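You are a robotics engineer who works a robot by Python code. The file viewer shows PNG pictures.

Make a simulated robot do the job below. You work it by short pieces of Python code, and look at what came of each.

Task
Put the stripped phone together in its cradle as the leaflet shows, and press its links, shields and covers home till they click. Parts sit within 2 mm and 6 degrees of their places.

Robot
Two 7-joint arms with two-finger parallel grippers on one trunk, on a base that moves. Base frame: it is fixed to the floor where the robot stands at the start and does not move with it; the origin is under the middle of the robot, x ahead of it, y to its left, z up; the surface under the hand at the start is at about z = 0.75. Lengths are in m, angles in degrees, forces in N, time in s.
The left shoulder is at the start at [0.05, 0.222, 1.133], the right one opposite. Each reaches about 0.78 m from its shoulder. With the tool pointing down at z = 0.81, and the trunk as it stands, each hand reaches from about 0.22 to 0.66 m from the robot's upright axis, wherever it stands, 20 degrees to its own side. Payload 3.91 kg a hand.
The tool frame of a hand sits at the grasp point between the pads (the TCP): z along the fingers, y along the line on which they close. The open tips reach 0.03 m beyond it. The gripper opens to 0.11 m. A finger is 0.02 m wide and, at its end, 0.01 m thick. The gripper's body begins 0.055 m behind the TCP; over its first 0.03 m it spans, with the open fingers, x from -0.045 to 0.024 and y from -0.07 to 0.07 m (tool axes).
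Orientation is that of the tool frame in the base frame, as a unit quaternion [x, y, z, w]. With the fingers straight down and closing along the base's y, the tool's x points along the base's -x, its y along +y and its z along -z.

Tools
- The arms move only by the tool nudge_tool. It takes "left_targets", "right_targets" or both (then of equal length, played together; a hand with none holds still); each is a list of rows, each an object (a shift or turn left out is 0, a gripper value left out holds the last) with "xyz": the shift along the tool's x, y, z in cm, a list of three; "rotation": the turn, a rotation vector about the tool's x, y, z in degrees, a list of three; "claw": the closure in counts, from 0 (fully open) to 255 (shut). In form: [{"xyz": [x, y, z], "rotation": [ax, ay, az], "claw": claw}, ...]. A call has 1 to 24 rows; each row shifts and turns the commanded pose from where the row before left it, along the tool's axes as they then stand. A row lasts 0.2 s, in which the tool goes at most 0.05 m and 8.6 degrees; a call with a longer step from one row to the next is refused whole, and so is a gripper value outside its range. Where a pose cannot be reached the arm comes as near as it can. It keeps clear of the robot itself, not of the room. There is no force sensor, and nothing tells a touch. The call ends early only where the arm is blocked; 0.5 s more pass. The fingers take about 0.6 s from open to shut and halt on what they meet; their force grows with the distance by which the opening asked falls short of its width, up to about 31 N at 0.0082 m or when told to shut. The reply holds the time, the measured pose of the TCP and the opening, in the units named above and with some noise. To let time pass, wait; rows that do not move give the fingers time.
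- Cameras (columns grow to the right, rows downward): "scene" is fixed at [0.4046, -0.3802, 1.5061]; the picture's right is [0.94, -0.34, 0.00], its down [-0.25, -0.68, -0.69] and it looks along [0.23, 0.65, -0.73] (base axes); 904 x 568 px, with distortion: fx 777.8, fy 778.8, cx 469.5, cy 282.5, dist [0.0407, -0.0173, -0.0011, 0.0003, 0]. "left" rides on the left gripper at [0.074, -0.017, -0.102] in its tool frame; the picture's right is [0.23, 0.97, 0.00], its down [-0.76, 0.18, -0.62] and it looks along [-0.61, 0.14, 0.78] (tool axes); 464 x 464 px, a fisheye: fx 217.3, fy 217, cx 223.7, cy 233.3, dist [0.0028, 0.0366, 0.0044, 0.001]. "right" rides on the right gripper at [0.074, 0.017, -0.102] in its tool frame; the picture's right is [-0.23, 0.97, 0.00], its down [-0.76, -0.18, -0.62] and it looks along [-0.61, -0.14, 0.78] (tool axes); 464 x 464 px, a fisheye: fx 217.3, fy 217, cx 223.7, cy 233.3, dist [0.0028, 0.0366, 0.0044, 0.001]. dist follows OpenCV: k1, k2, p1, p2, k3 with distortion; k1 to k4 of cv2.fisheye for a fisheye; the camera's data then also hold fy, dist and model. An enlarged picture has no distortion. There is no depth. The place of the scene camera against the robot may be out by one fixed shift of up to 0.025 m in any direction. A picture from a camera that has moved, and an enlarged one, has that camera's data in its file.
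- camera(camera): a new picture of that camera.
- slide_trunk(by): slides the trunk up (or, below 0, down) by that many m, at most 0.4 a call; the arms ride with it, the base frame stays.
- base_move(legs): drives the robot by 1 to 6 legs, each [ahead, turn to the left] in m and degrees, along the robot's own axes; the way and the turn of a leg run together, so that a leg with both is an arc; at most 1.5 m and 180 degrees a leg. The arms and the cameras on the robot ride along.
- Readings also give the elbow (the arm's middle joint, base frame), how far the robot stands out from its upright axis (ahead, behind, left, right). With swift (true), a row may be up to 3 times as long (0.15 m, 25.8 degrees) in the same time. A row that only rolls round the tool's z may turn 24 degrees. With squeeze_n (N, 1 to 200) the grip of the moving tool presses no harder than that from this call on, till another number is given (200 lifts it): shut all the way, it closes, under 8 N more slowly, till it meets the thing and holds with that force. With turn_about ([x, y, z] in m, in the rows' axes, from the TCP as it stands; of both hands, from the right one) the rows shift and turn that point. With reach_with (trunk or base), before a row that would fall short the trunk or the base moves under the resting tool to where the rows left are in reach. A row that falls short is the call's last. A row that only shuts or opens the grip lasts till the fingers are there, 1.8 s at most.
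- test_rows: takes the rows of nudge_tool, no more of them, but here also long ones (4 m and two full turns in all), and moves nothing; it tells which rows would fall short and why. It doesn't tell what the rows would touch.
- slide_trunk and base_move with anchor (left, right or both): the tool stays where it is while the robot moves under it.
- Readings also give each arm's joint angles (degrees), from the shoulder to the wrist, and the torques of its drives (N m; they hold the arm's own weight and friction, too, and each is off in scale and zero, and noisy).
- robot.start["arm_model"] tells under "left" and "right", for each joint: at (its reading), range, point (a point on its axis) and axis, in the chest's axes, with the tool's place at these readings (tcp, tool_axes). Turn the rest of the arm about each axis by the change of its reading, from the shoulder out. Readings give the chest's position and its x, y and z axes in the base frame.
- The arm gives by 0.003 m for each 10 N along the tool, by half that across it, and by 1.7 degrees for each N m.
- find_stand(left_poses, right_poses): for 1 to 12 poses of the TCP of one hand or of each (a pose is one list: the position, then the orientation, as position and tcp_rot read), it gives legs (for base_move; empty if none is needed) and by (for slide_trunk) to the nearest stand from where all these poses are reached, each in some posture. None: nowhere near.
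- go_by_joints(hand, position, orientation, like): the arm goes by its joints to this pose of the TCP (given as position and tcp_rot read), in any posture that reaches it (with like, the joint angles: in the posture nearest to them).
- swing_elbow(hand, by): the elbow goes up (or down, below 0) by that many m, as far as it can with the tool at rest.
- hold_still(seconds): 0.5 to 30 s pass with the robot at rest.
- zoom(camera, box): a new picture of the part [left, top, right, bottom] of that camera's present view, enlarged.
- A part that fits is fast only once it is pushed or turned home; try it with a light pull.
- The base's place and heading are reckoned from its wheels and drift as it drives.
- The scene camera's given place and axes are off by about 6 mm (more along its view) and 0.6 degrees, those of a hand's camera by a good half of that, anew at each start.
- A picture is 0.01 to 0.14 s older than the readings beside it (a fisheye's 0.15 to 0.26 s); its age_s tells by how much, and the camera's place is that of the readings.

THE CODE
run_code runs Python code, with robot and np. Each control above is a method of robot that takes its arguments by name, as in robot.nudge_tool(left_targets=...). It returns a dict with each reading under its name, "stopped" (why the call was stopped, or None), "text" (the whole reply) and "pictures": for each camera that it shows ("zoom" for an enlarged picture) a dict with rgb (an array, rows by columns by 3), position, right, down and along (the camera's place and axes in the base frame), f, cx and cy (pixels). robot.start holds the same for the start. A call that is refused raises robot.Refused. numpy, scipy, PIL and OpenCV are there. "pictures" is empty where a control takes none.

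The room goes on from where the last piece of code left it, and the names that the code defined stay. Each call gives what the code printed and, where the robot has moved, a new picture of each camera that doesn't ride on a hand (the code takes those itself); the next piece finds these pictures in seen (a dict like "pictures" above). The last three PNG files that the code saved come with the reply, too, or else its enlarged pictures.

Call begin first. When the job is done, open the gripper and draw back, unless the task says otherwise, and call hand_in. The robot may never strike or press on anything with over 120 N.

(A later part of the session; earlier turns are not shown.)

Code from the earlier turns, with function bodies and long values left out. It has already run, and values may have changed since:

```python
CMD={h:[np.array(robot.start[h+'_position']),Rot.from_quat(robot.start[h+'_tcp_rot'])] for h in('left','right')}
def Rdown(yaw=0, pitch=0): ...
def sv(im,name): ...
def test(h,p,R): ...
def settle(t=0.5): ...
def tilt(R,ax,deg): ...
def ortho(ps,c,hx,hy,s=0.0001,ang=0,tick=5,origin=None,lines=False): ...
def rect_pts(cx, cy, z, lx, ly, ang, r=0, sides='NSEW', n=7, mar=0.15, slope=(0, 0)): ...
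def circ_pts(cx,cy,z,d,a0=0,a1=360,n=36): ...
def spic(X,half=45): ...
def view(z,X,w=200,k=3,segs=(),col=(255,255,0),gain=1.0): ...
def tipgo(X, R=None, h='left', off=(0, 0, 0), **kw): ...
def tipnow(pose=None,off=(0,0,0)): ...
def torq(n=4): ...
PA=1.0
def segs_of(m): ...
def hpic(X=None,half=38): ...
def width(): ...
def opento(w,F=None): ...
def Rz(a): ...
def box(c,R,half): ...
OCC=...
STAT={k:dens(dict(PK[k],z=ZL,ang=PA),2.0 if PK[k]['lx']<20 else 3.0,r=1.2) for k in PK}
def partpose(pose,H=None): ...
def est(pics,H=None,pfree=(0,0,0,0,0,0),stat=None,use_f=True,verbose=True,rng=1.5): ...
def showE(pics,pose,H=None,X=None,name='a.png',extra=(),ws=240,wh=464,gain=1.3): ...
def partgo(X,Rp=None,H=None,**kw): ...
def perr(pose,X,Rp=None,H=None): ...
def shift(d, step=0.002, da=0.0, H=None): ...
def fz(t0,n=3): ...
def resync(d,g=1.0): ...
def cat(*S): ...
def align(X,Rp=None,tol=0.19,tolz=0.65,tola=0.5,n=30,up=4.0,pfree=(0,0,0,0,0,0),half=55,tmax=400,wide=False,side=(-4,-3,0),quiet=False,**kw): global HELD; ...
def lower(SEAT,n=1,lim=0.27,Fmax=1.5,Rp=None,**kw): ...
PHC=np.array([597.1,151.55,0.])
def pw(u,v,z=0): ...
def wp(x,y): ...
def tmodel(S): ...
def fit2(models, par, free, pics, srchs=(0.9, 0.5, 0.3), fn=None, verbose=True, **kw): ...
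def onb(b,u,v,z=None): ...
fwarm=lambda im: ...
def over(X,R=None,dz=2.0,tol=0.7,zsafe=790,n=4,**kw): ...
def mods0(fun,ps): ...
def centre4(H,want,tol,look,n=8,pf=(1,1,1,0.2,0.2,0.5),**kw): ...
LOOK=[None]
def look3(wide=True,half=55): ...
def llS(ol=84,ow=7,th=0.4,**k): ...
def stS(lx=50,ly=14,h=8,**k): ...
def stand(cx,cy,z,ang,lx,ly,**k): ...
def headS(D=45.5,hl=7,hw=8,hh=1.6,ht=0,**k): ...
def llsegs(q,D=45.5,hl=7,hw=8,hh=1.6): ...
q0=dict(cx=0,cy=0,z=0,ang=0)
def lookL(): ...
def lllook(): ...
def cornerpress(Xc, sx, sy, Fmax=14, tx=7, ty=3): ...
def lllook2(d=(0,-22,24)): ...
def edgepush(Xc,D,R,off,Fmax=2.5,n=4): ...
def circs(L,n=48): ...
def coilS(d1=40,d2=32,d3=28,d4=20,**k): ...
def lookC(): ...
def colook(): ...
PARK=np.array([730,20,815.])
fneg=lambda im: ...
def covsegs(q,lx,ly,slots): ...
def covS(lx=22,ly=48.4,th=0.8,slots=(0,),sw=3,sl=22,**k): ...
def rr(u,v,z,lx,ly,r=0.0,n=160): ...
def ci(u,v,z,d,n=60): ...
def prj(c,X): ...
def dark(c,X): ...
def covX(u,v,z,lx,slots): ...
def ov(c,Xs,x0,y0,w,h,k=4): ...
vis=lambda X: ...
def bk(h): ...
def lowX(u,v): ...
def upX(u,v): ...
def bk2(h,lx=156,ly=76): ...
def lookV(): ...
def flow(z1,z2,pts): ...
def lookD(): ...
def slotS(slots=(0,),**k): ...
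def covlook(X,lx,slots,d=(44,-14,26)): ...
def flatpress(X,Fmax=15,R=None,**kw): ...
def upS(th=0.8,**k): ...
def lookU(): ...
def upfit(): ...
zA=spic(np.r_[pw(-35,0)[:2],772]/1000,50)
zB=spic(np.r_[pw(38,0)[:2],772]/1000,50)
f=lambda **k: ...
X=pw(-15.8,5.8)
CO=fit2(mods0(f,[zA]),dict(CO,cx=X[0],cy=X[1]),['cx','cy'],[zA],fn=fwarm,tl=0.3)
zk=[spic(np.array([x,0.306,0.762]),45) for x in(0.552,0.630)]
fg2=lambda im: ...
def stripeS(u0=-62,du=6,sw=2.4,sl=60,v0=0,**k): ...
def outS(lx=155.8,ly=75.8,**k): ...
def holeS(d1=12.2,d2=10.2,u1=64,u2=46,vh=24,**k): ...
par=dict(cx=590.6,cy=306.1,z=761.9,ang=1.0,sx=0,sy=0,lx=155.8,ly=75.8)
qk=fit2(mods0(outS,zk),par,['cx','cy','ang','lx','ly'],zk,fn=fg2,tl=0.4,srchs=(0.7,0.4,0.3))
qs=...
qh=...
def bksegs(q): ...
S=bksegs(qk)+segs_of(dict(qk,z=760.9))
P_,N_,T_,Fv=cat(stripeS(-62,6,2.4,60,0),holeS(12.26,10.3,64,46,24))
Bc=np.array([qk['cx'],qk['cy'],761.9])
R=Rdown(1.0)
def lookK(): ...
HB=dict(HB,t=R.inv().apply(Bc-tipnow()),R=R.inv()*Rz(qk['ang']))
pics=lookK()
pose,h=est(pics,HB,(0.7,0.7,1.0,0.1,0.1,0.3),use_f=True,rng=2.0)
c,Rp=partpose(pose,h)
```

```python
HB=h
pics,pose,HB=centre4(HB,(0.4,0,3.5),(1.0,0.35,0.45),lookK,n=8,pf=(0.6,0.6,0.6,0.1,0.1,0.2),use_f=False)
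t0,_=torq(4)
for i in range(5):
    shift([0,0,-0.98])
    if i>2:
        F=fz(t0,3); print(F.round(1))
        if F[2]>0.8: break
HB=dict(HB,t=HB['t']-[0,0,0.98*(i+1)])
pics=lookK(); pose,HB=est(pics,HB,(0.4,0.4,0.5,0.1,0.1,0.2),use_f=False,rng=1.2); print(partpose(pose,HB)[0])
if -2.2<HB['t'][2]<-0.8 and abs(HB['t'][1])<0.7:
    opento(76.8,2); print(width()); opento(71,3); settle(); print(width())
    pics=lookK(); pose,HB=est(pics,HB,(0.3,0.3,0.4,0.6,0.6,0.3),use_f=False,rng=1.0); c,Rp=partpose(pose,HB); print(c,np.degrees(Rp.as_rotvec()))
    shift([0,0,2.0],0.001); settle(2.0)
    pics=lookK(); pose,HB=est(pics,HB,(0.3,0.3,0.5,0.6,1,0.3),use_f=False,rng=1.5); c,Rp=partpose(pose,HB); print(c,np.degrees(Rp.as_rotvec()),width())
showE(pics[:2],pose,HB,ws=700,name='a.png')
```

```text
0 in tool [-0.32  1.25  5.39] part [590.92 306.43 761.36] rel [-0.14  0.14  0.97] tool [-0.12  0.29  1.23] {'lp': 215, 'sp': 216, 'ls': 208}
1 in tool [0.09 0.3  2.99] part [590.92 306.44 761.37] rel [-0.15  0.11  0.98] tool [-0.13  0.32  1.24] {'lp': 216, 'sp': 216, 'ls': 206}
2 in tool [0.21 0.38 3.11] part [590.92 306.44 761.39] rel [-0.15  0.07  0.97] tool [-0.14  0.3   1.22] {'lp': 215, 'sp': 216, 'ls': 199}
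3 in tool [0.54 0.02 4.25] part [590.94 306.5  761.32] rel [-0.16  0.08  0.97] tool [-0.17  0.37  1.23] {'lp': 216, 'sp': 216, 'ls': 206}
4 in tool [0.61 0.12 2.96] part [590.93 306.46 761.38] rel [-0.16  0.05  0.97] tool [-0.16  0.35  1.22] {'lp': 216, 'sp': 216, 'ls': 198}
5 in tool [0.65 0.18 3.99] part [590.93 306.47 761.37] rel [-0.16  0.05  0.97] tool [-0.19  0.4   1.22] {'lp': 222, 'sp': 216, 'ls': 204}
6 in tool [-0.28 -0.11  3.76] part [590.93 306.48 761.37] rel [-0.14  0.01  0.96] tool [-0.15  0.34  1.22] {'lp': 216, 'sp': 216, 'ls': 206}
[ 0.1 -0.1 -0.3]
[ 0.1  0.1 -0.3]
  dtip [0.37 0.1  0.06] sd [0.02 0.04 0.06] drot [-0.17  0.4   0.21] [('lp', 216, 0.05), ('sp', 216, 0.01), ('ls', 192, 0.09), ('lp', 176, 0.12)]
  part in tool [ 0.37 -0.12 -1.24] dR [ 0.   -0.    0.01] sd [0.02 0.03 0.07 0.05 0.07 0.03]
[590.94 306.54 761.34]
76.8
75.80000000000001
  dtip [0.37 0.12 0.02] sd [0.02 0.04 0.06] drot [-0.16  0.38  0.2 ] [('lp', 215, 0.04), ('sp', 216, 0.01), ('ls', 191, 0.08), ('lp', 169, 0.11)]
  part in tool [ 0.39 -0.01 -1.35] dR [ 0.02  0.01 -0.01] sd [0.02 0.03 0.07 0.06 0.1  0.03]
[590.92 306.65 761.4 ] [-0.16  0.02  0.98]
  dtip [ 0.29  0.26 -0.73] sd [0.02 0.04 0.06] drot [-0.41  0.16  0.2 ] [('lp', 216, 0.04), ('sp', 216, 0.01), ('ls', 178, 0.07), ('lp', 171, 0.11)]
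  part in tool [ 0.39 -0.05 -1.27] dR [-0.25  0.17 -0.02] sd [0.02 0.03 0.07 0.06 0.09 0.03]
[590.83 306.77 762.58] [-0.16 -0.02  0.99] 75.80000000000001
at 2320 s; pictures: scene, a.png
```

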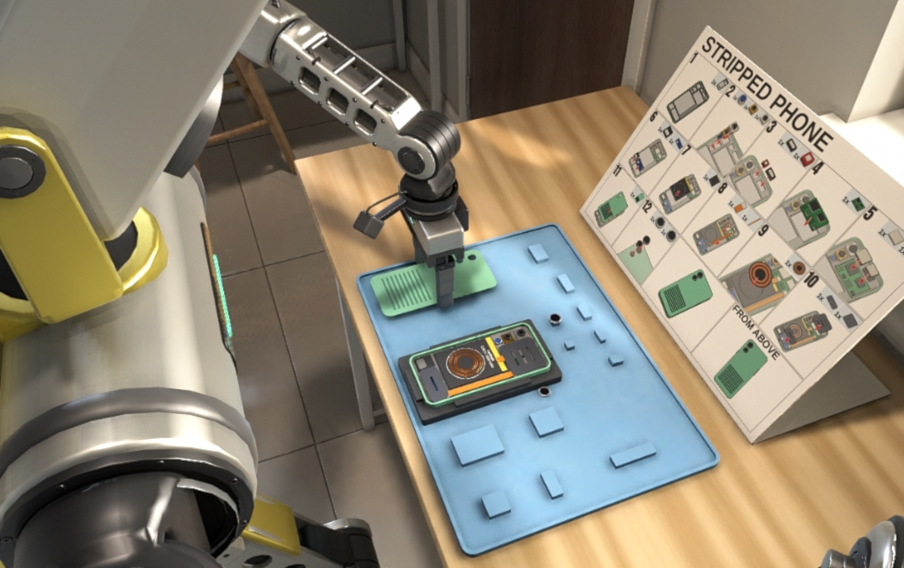

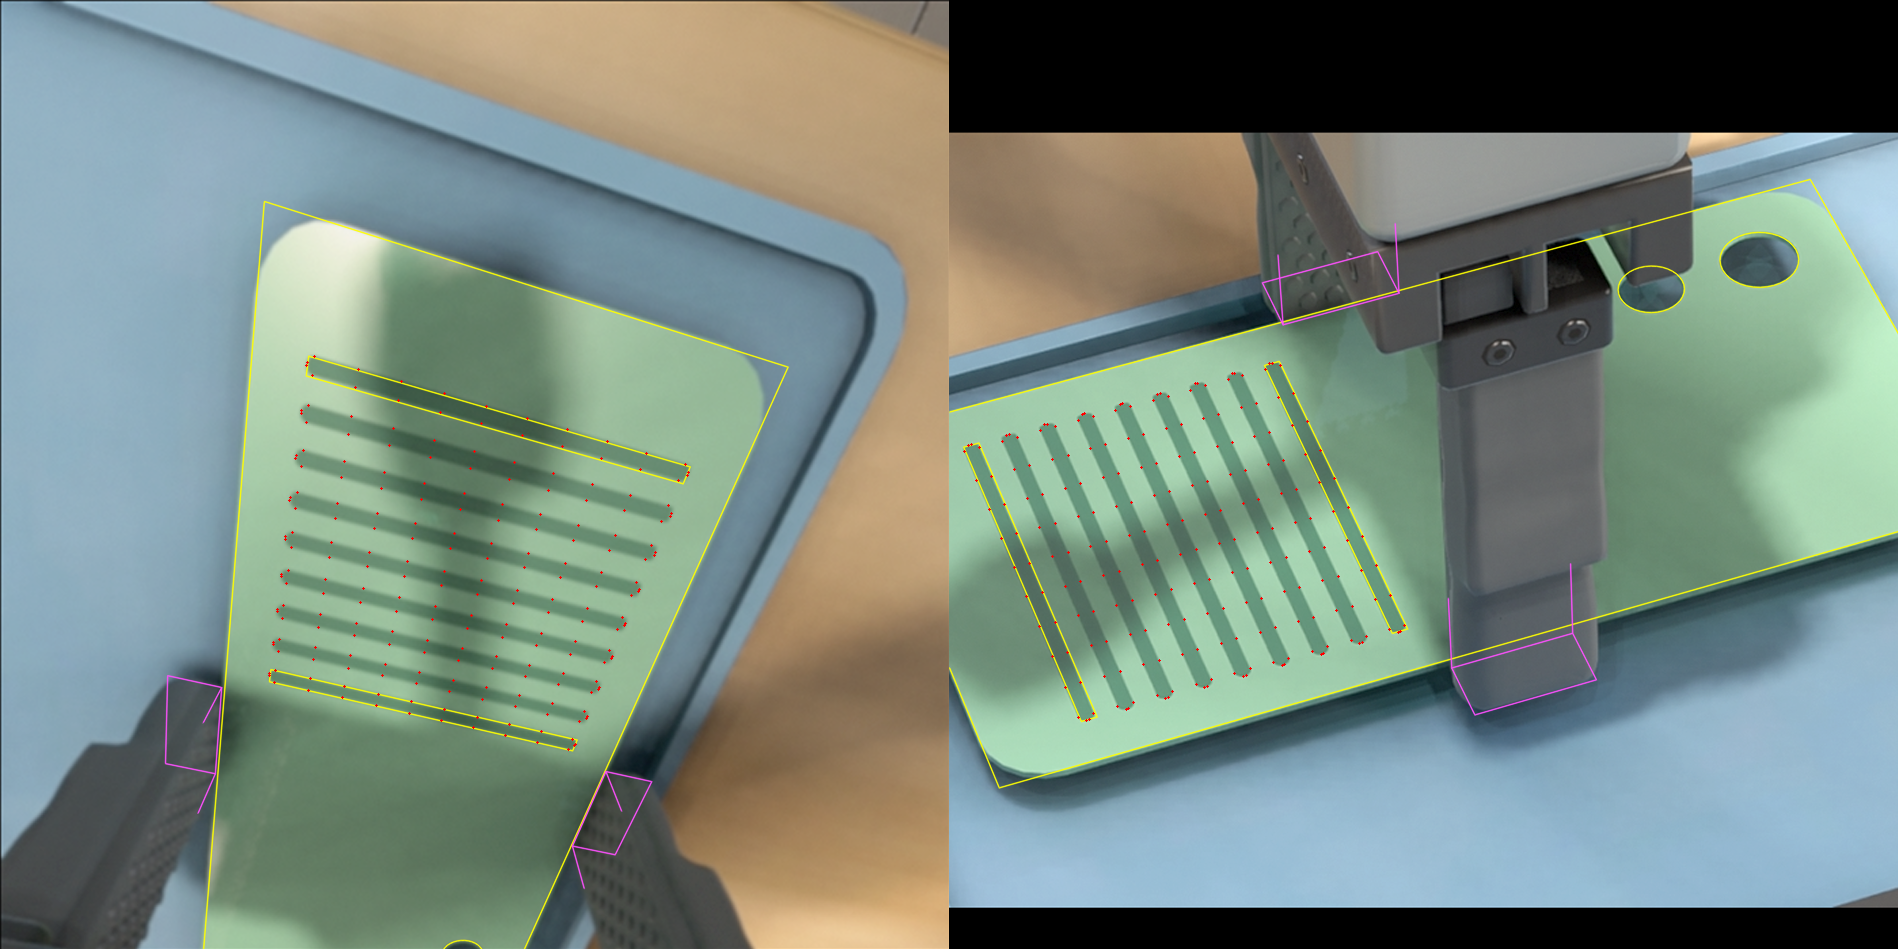

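```python
shift([0,0,2.0],0.001); settle(12.0)
pics=lookK(); pose,HB=est(pics,HB,(0.3,0.3,0.5,0.6,1,0.3),use_f=False,rng=1.5); c,Rp=partpose(pose,HB); a=np.degrees(Rp.as_rotvec()); print(c,a,width())
if HB['t'][2]<-0.9 and np.abs(a[:2]).max()<1.0:
    HELD=HB; SEAT=pw(0,0); SEAT[2]=776.5; print(SEAT,PA)
    shift([0,0,28.0],0.004)
    partgo(SEAT+[0,0,16],Rz(PA),step=0.01,rstep=3); partgo(SEAT+[0,0,7],Rz(PA),step=0.003); settle()
    def lookK2():
        X=tipnow()/1000; U=CMD['left'][1]
        return [hpic(X+U.apply([0.045,0,0.003]),115),spic(X+U.apply([0.03,0,0.003]),60),hpic(X+U.apply([0.01,-0.02,0]),150)]
    LOOK[0]=lookK2
    pics=lookK2(); pose,h=est(pics,HELD,(0.3,0.3,0.3,0.5,0.5,0.3),use_f=False,rng=2.0); print(perr(pose,SEAT,Rz(PA),h),width())
    showE(pics[:2],pose,h,ws=700,name='a.png')
```

```text
dtip [ 0.24  0.15 -0.92] sd [0.02 0.04 0.06] drot [-0.41  0.17  0.19] [('lp', 216, 0.04), ('sp', 216, 0.01), ('ls', 173, 0.06), ('lp', 178, 0.11)]
  part in tool [ 0.4  -0.03 -1.24] dR [-0.    0.01 -0.01] sd [0.02 0.03 0.07 0.06 0.09 0.03]
[590.77 306.68 764.35] [-0.16  0.    0.99] 75.80000000000001
[597.72 151.08 776.5 ] 1.0107109800913774
  dtip [-0.17  0.04  0.96] sd [0.02 0.05 0.08] drot [0.09 0.26 0.13] [('ls', 61, 0.06), ('lp', 216, 0.07), ('sp', 216, 0.02), ('ls', 55, 0.09), ('lp', 196, 0.1)]
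  part in tool [ 0.33 -0.09 -1.09] dR [ 0.34 -0.18  0.11] sd [0.02 0.03 0.07 0.08 0.11 0.03]
(array([-0.15, -0.01,  7.79]), array([-0.2 ,  0.1 ,  0.01])) 75.80000000000001
at 2340 s; pictures: scene, a.png
```

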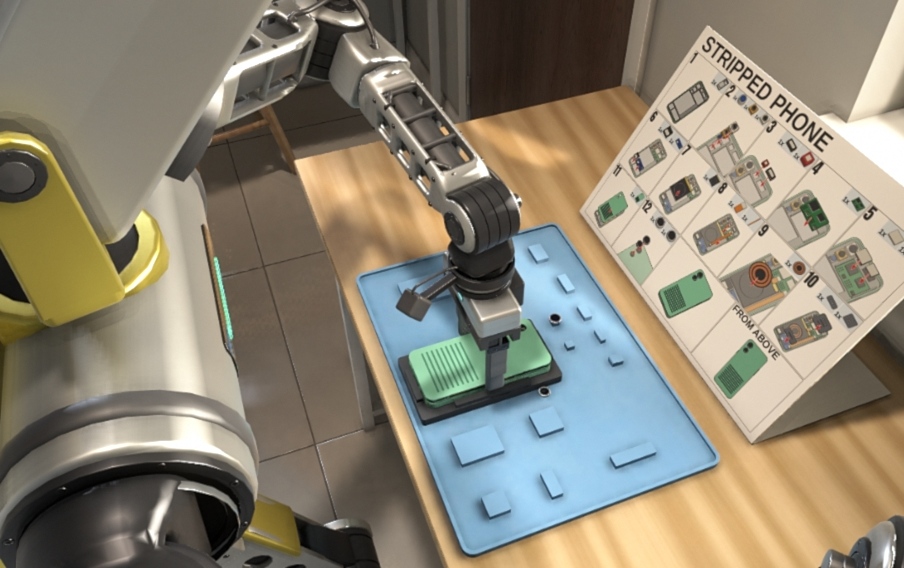

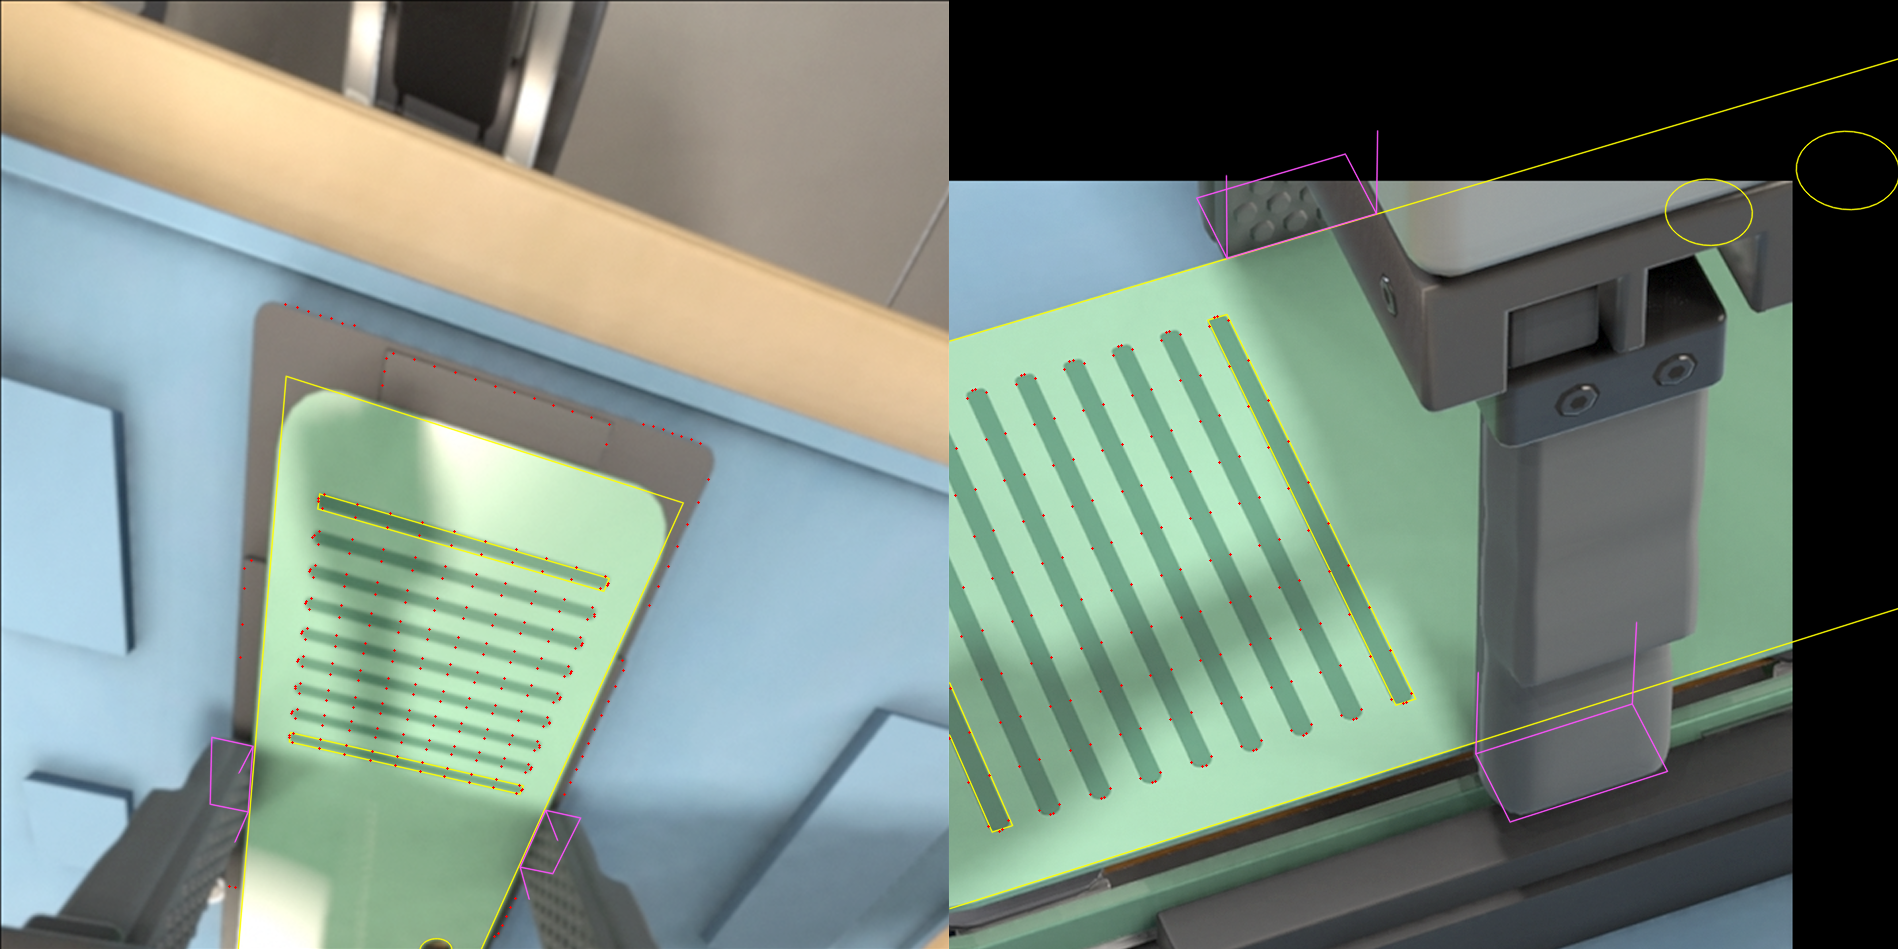

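```python
HELD=h; resync(tipnow(pose)-tipnow(),0.8)
partgo(SEAT+[0,0,2.9],Rz(PA),step=0.002)
pics,pose,ok=align(SEAT+[0,0,2.9],Rz(PA),tol=0.25,tola=0.25,n=16,up=3.0)
if ok:
    good,F,pics,pose=lower(SEAT,2,lim=0.45,Fmax=0.6)
showE(pics[:2],pose,HELD,ws=700,name='a.png')
```

```text
dtip [ 0.05  0.07 -0.07] sd [0.02 0.05 0.08] drot [-0.1   0.11  0.04] [('ls', 56, 0.06), ('lp', 212, 0.07), ('sp', 216, 0.02), ('ls', 55, 0.13), ('lp', 192, 0.1)]
0: 0.02 0.10 -0.07 a0.0 OK dt [ 0.04  0.05 -0.05] tilt [-0.09  0.16] 7
err [0.05 0.14 1.87] [-0.08  0.15 -0.01]
F [ 0.1  0.  -0.1]
err [0.05 0.06 1.33] [-0.03  0.44 -0.02]
F [-0.1  0.1  0.6]
at 2347 s; pictures: scene, a.png
```

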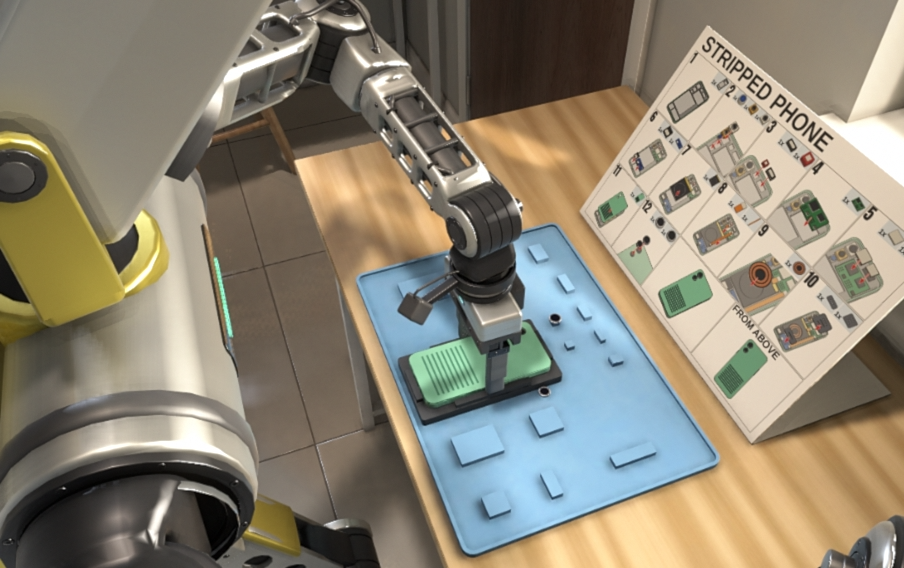

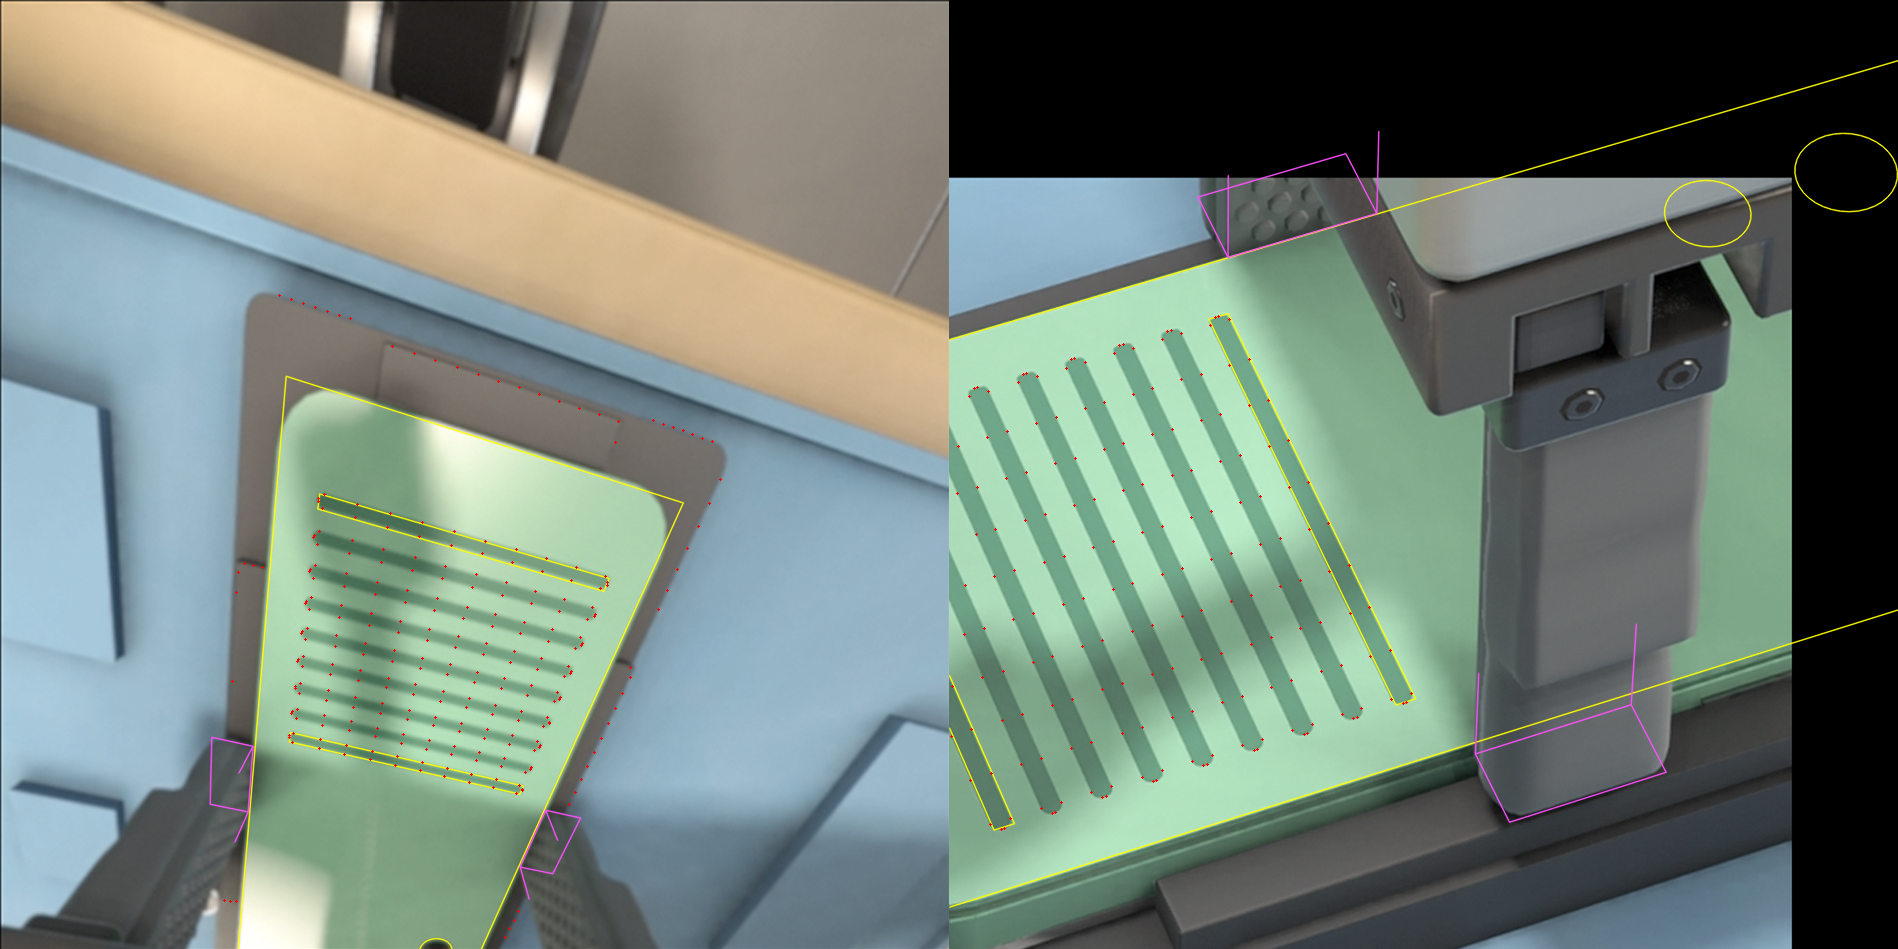

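```python
opento(80,3); settle(); shift([0,0,4.0],0.002); shift([0,0,10.0],0.005); settle()
for k in('rimi','bluf','goldf','silf','spkf'): STAT.pop(k,None)
RIMO=STAT.pop('rimo')
OCC['back']=box(np.r_[PHC[:2],776.0],Rz(PA),[78,38,0.5])
HELD=None
X=SEAT/1000; ps=[hpic(X+[-0.04,0,0],100),spic(X+[-0.03,0,0],60),hpic(X+[-0.01,-0.02,0],150)]; pose,_=est(ps,None,use_f=False,rng=2.0)
shift([0,0,15.0],0.008); tipgo(PARK,Rdown(-89)); settle()
zk=[spic(np.r_[pw(u,0)[:2],775]/1000,50) for u in(-38,40)]
f=lambda **k:cat(stripeS(-62,6,2.4,60,0),holeS(12.26,10.3,64,46,24))
BK=fit2(mods0(f,[ps[0]]+zk),dict(cx=SEAT[0],cy=SEAT[1],z=776.5,ang=PA,sx=0,sy=0),['cx','cy','z','ang','sx','sy'],[ps[0]]+zk,fn=fg2,tl=0.3); print(wp(BK['cx'],BK['cy']))
sv(np.hstack([z['rgb'] for z in zk]),'a.png')
zz=[spic(np.r_[pw(u,v)[:2],775]/1000,20) for u,v in((-70,-33),(70,-33))]
sv(np.hstack([z['rgb'] for z in zz]),'b.png')
```

```text
dtip [-0.17  0.27  0.39] sd [0.05 0.04 0.08] drot [-0.04 -0.03  0.02] [('ls', 52, 0.09), ('ls', 82, 0.08)]
{'cx': 597.89, 'cy': 151.42, 'z': 776.5, 'ang': 1.03, 'sx': -0.11, 'sy': -0.08} n [194, 216, 59] med 0.036
[0.18 0.34]
at 2356 s; pictures: scene, a.png, b.png
```

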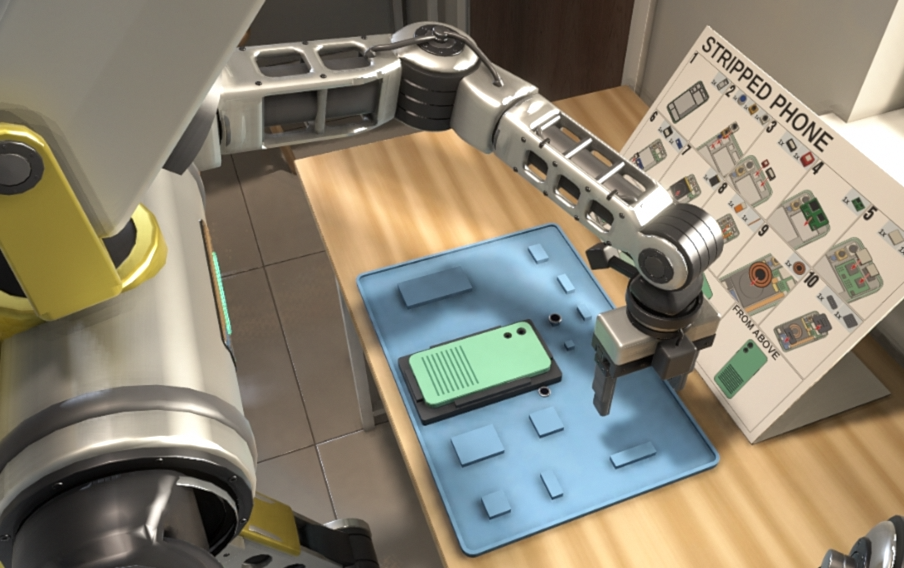

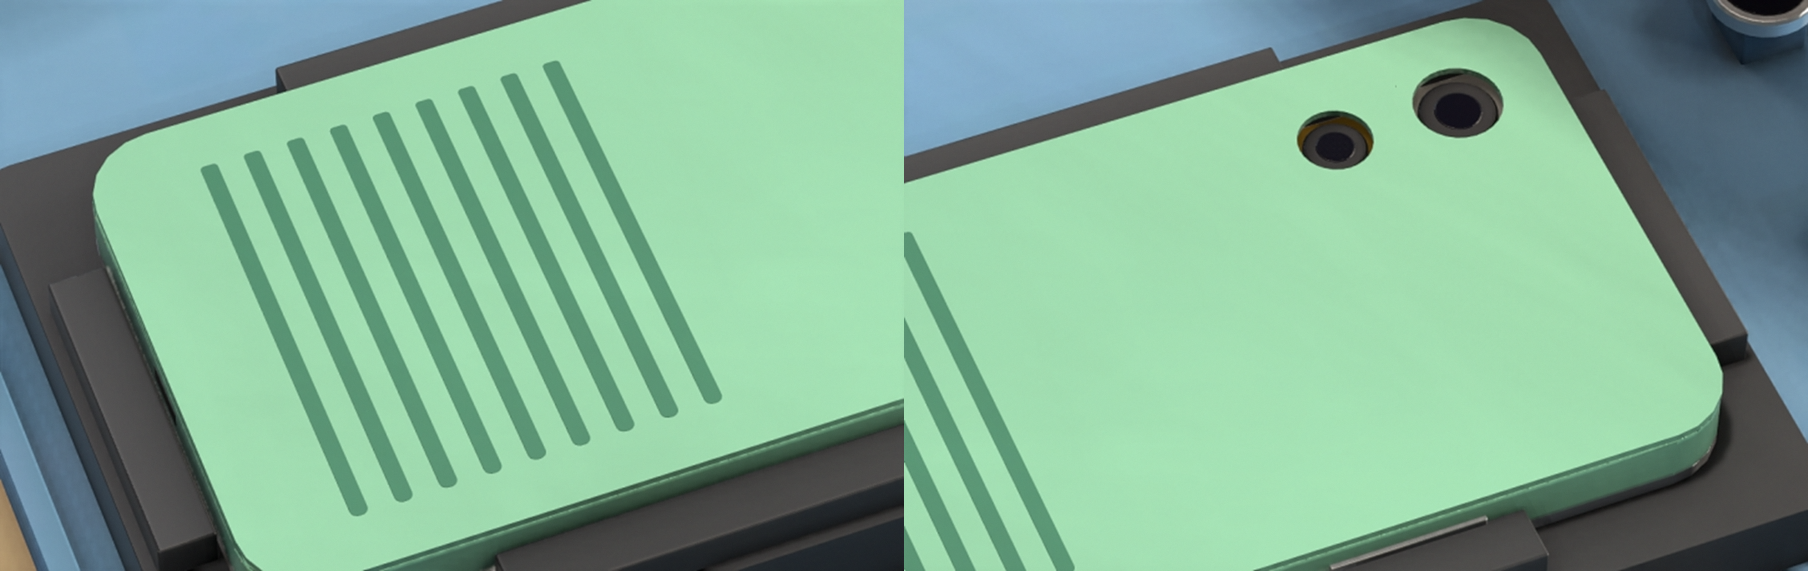

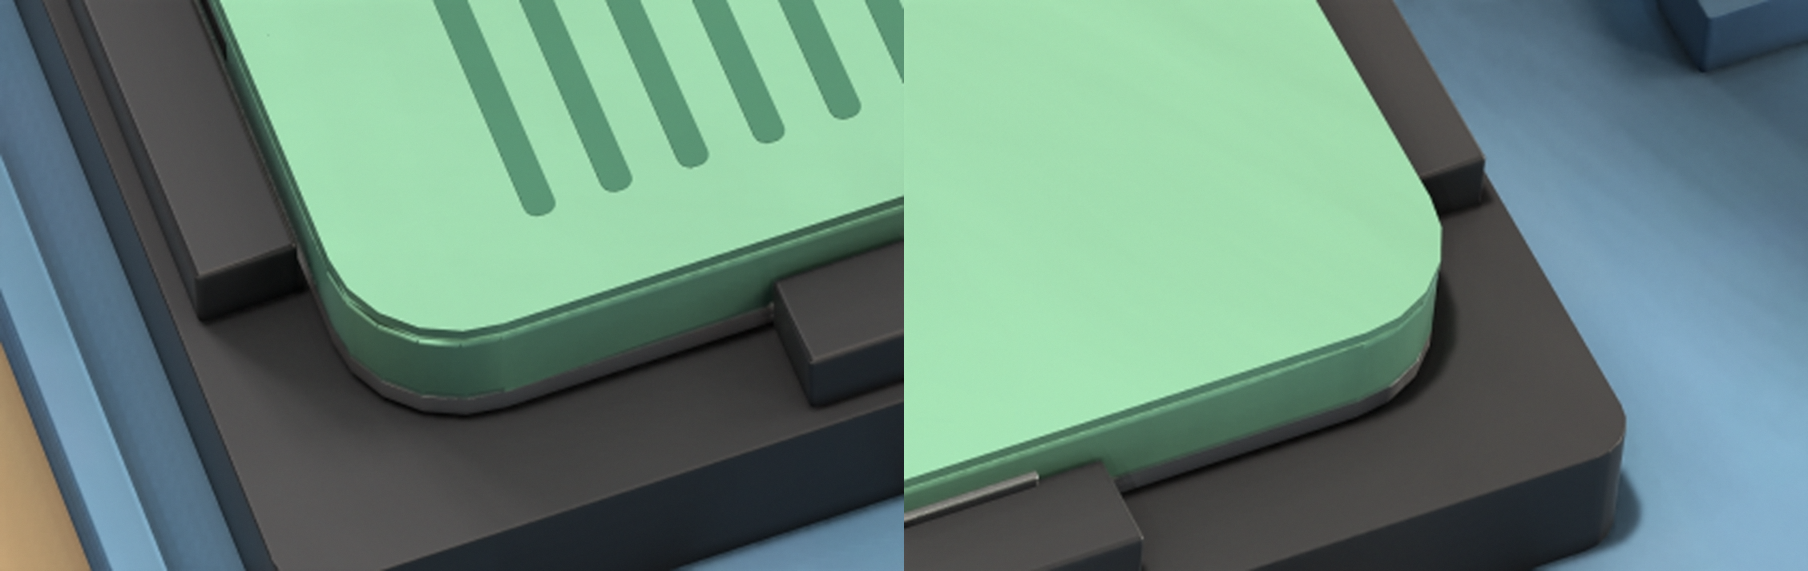

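```python
LOOK[0]=None; opento(0,10)
def setback(q):
    P,N,T,_=stripeS(-62,6,2.4,60,0); STAT['stripes']=tmodel((P,N,T))(q['cx'],q['cy'],776.55,q['ang'])
    P,N,T,_=outS(156,76); STAT['bko']=tmodel((P,N,T))(q['cx'],q['cy'],776.55,q['ang'])
    OCC['back']=box([q['cx'],q['cy'],775.9],Rz(q['ang']),[77.6,37.6,0.45])
setback(BK)
def bkfit(show=True):
    if tipnow()[2]<799: tipgo(np.r_[tipnow()[:2],800],step=0.006)
    tipgo(PARK,Rdown(-89)); settle()
    zk=[spic(np.r_[pw(u,0)[:2],775]/1000,50) for u in(-38,40)]
    f=lambda **k:cat(stripeS(-62,6,2.4,60,0),holeS(12.26,10.3,64,46,24))
    q=fit2(mods0(f,zk),dict(BK,z=776.5,sx=0,sy=0),['cx','cy','ang'],zk,fn=fg2,tl=0.3)
    zz=[spic(np.r_[pw(u,v)[:2],775]/1000,20) for u,v in((-70,-33),(70,-33))]
    if show: sv(np.vstack([np.hstack([z['rgb'] for z in zk]),np.hstack([z['rgb'] for z in zz])]),'a.png')
    setback(q); return q
BK=bkfit(False)
flatpress(np.r_[pw(0,0)[:2],776.5],18)
BK=bkfit(False)
for u in(-58,58):
    flatpress(np.r_[pw(u,-4 if u>0 else 0)[:2],776.5],15)
BK=bkfit()
```

```text
{'cx': 597.92, 'cy': 151.42, 'ang': 1.02} n [216, 59] med 0.022
  dtip [ 0.44  0.25 -0.5 ] sd [0.01 0.02 0.04] drot [0.04 0.01 0.13] [('ls', 139, 0.03), ('ls', 381, 0.08)]
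over err [ 0.43  0.22 -0.49]
cmd 776.9 F [-0.1  0.4  1.2] tip nan
cmd 775.9 F [-0.2  0.5  3.1] tip nan
cmd 774.9 F [-1.2  0.5  5.4] tip nan
cmd 773.9 F [-1.   1.3  7.3] tip nan
cmd 772.9 F [-1.5  1.8  9.9] tip nan
cmd 771.9 F [-1.9  2.4 12.2] tip nan
cmd 770.9 F [-2.3  2.7 14.2] tip nan
cmd 769.9 F [-3.3  1.3 16.5] tip nan
cmd 768.9 F [-3.7  1.8 18.9] tip nan
{'cx': 597.78, 'cy': 151.22, 'ang': 1.02} n [216, 59] med 0.021
  dtip [-0.27  0.43 -0.36] sd [0.02 0.03 0.07] drot [ 0.02 -0.    0.15] [('ls', 171, 0.03), ('ls', 273, 0.1)]
over err [-0.32  0.37 -0.33]
cmd 777.0 F [0.1 0.2 0.1] tip nan
cmd 776.0 F [-0.2  0.4  2.4] tip nan
cmd 775.0 F [-0.6  0.9  5.1] tip nan
cmd 774.0 F [-0.8  1.3  7.6] tip nan
cmd 773.0 F [-1.1  1.8 10. ] tip nan
cmd 772.0 F [-1.4  2.5 12.8] tip nan
cmd 771.0 F [-1.7  2.9 15.4] tip nan
  dtip [ 0.35 -0.09  0.16] sd [0.03 0.03 0.07] drot [0.09 0.   0.13] [('ls', 47, 0.04), ('ls', 263, 0.07)]
over err [ 0.38 -0.06  0.16]
cmd 777.4 F [-0.1 -0.1  0.2] tip nan
cmd 776.4 F [-1.4  1.1  1.9] tip nan
cmd 775.4 F [-1.1  1.1  4.7] tip nan
cmd 774.4 F [-1.   1.1  4.7] tip nan
cmd 773.4 F [-1.5  1.5  6.7] tip nan
cmd 772.4 F [-2.   2.   8.9] tip nan
cmd 771.4 F [-2.5  2.4 10.9] tip nan
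cmd 770.4 F [-3.   2.9 13.3] tip nan
cmd 769.4 F [-3.4  3.3 15.4] tip nan
{'cx': 597.87, 'cy': 151.11, 'ang': 1.01} n [216, 59] med 0.021
at 2430 s; pictures: scene, a.png
```

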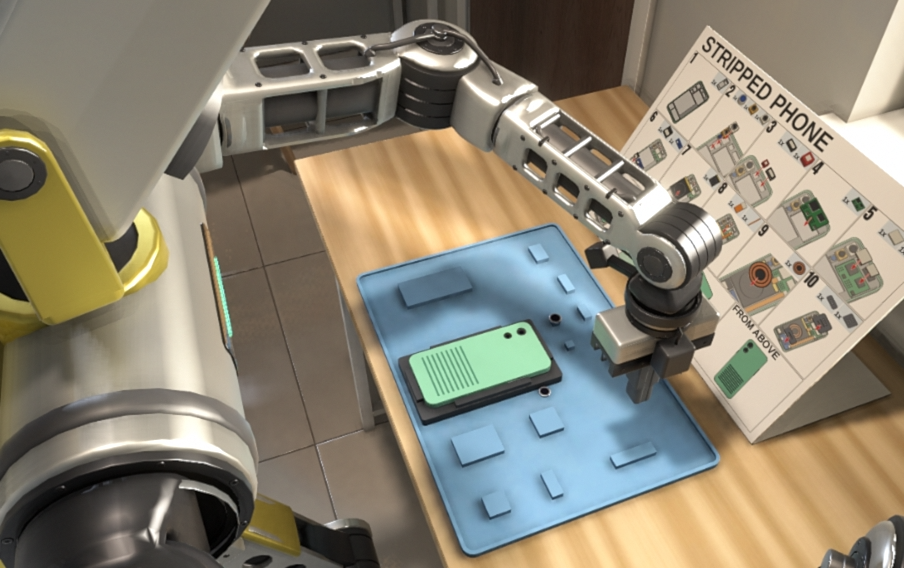

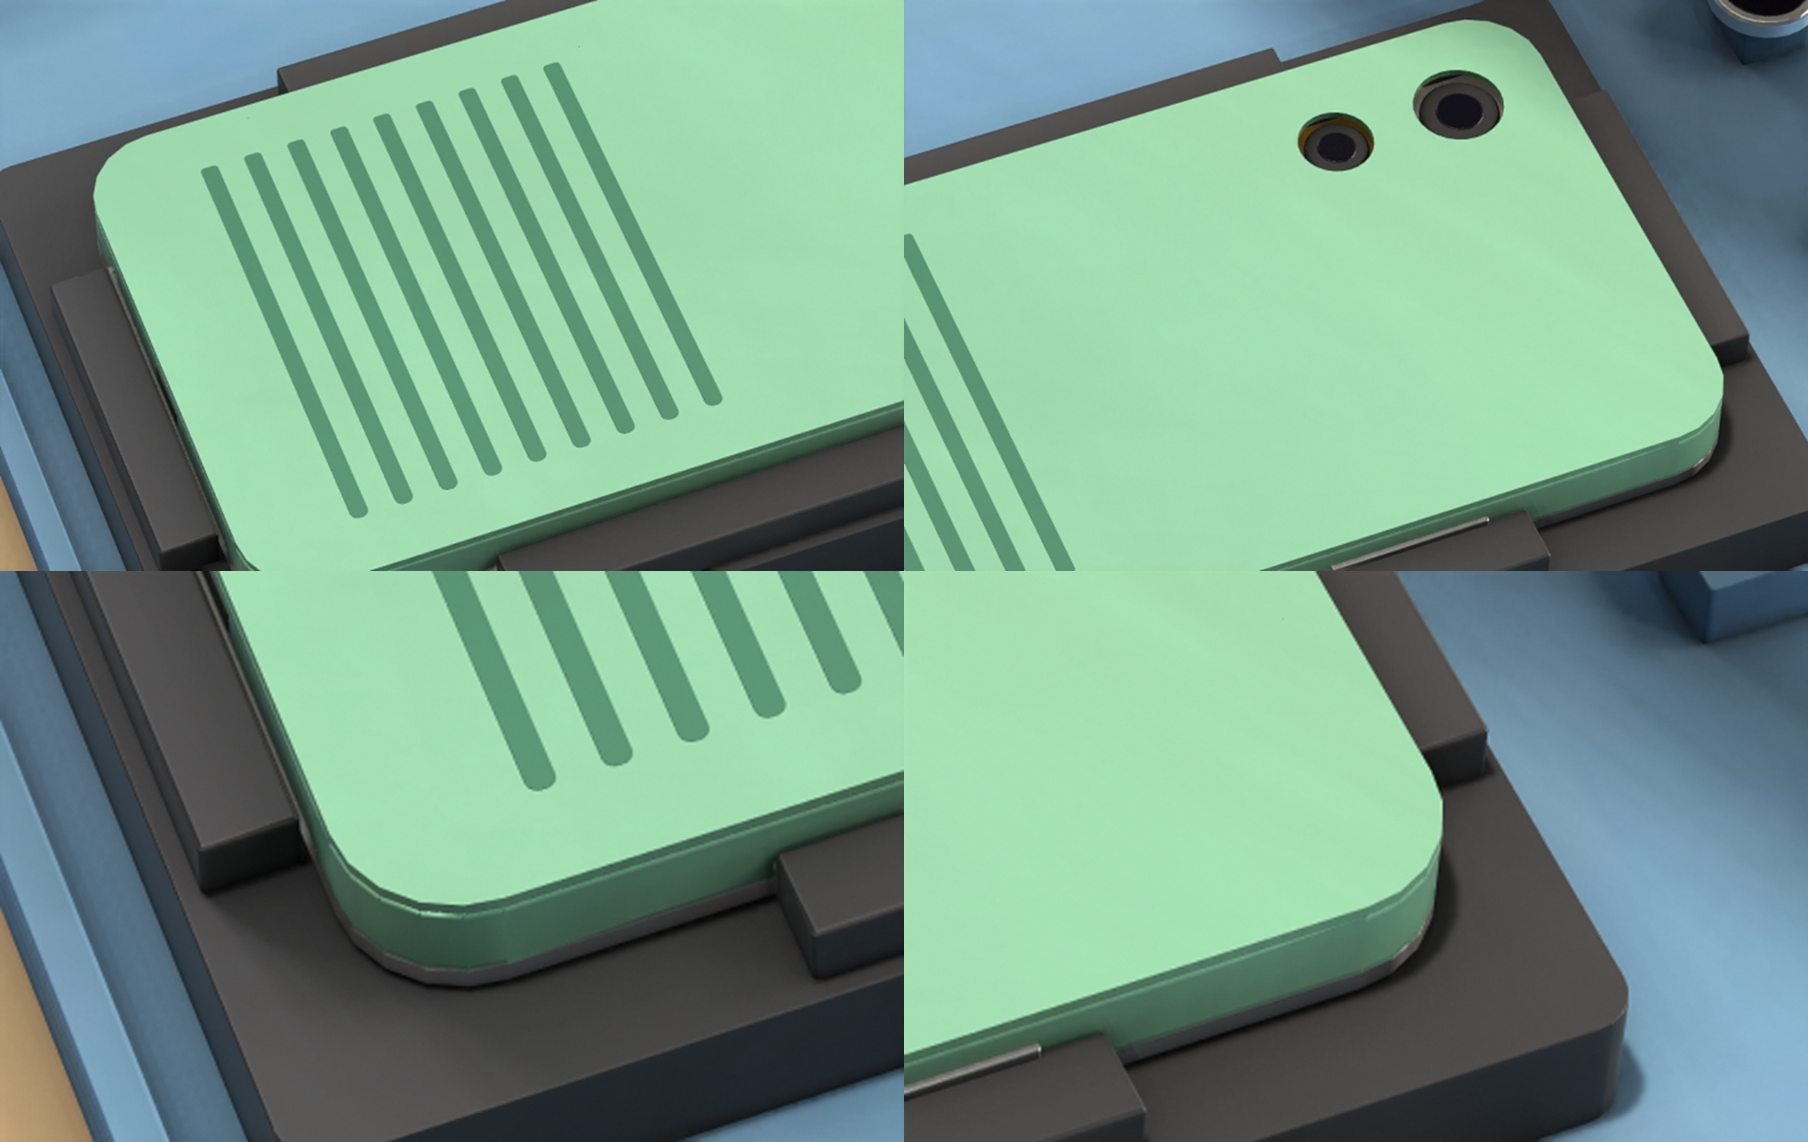

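```python
def edgepush2(Xc,D,R,off,zlo,zhi,Fmax=2.5,n=5):
    Xc=np.array(Xc,float)
    pics,pose=over(Xc-R.apply(off),R,dz=2.0,tol=0.6,zsafe=797)
    for k in range(8):
        pics=look3(True); pose,_=est(pics,None,use_f=False,verbose=False); e=tipnow(pose,off)-Xc; z=e[2]+Xc[2]; print('edge z',round(z,2),e[:2].round(2))
        if zlo<=z<=zhi: break
        if z>zhi+0.45: shift([0,0,-min(1.0,z-Xc[2])])
        else:
            shift([0,0,2.0]-D*2); shift([0,0,-2.0-e[2]]+D*2)
        settle()
    t0,_=torq(4)
    for i in range(n):
        shift(D*1.0); F=fz(t0,3); pics=look3(True); pose,_=est(pics,None,use_f=False,verbose=False); print('push',F.round(1),'edge',(tipnow(pose,off)-Xc).round(2))
        if np.linalg.norm(F)>Fmax: break
    showE(pics[:2],pose,None,X=Xc,name='b.png',ws=300)
    shift(-D*2.0); shift([0,0,5.0],0.003)
e=onb(BK,78+1.8,-5)
edgepush2([e['cx'],e['cy'],775.95],Rz(PA).apply([-1,0,0]),tilt(Rdown(PA),'y',-12),np.array([10.0,0,0]),775.65,776.25)
BK=bkfit()
```

```text
dtip [-0.7   0.5  -0.33] sd [0.08 0.04 0.11] drot [ 0.01 -0.11  0.07] [('ls', 43, 0.02), ('ls', 119, 0.08)]
over err [-0.72  0.52 -0.38]
over err [0.35 0.21 0.17]
edge z 778.19 [0.29 0.24]
edge z 777.11 [0.28 0.18]
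edge z 776.07 [0.26 0.16]
push [ 0.  -0.1 -0.1] edge [-0.99 -0.4   0.13]
push [0.3 0.  0.1] edge [-1.88 -0.08  0.17]
push [1.7 0.  0.4] edge [-1.88  0.22 -0.04]
push [ 2.6 -0.1  0.9] edge [-3.26  0.54  0.1 ]
{'cx': 597.25, 'cy': 151.13, 'ang': 1.02} n [216, 56] med 0.019
at 2454 s; pictures: scene, b.png, a.png
```

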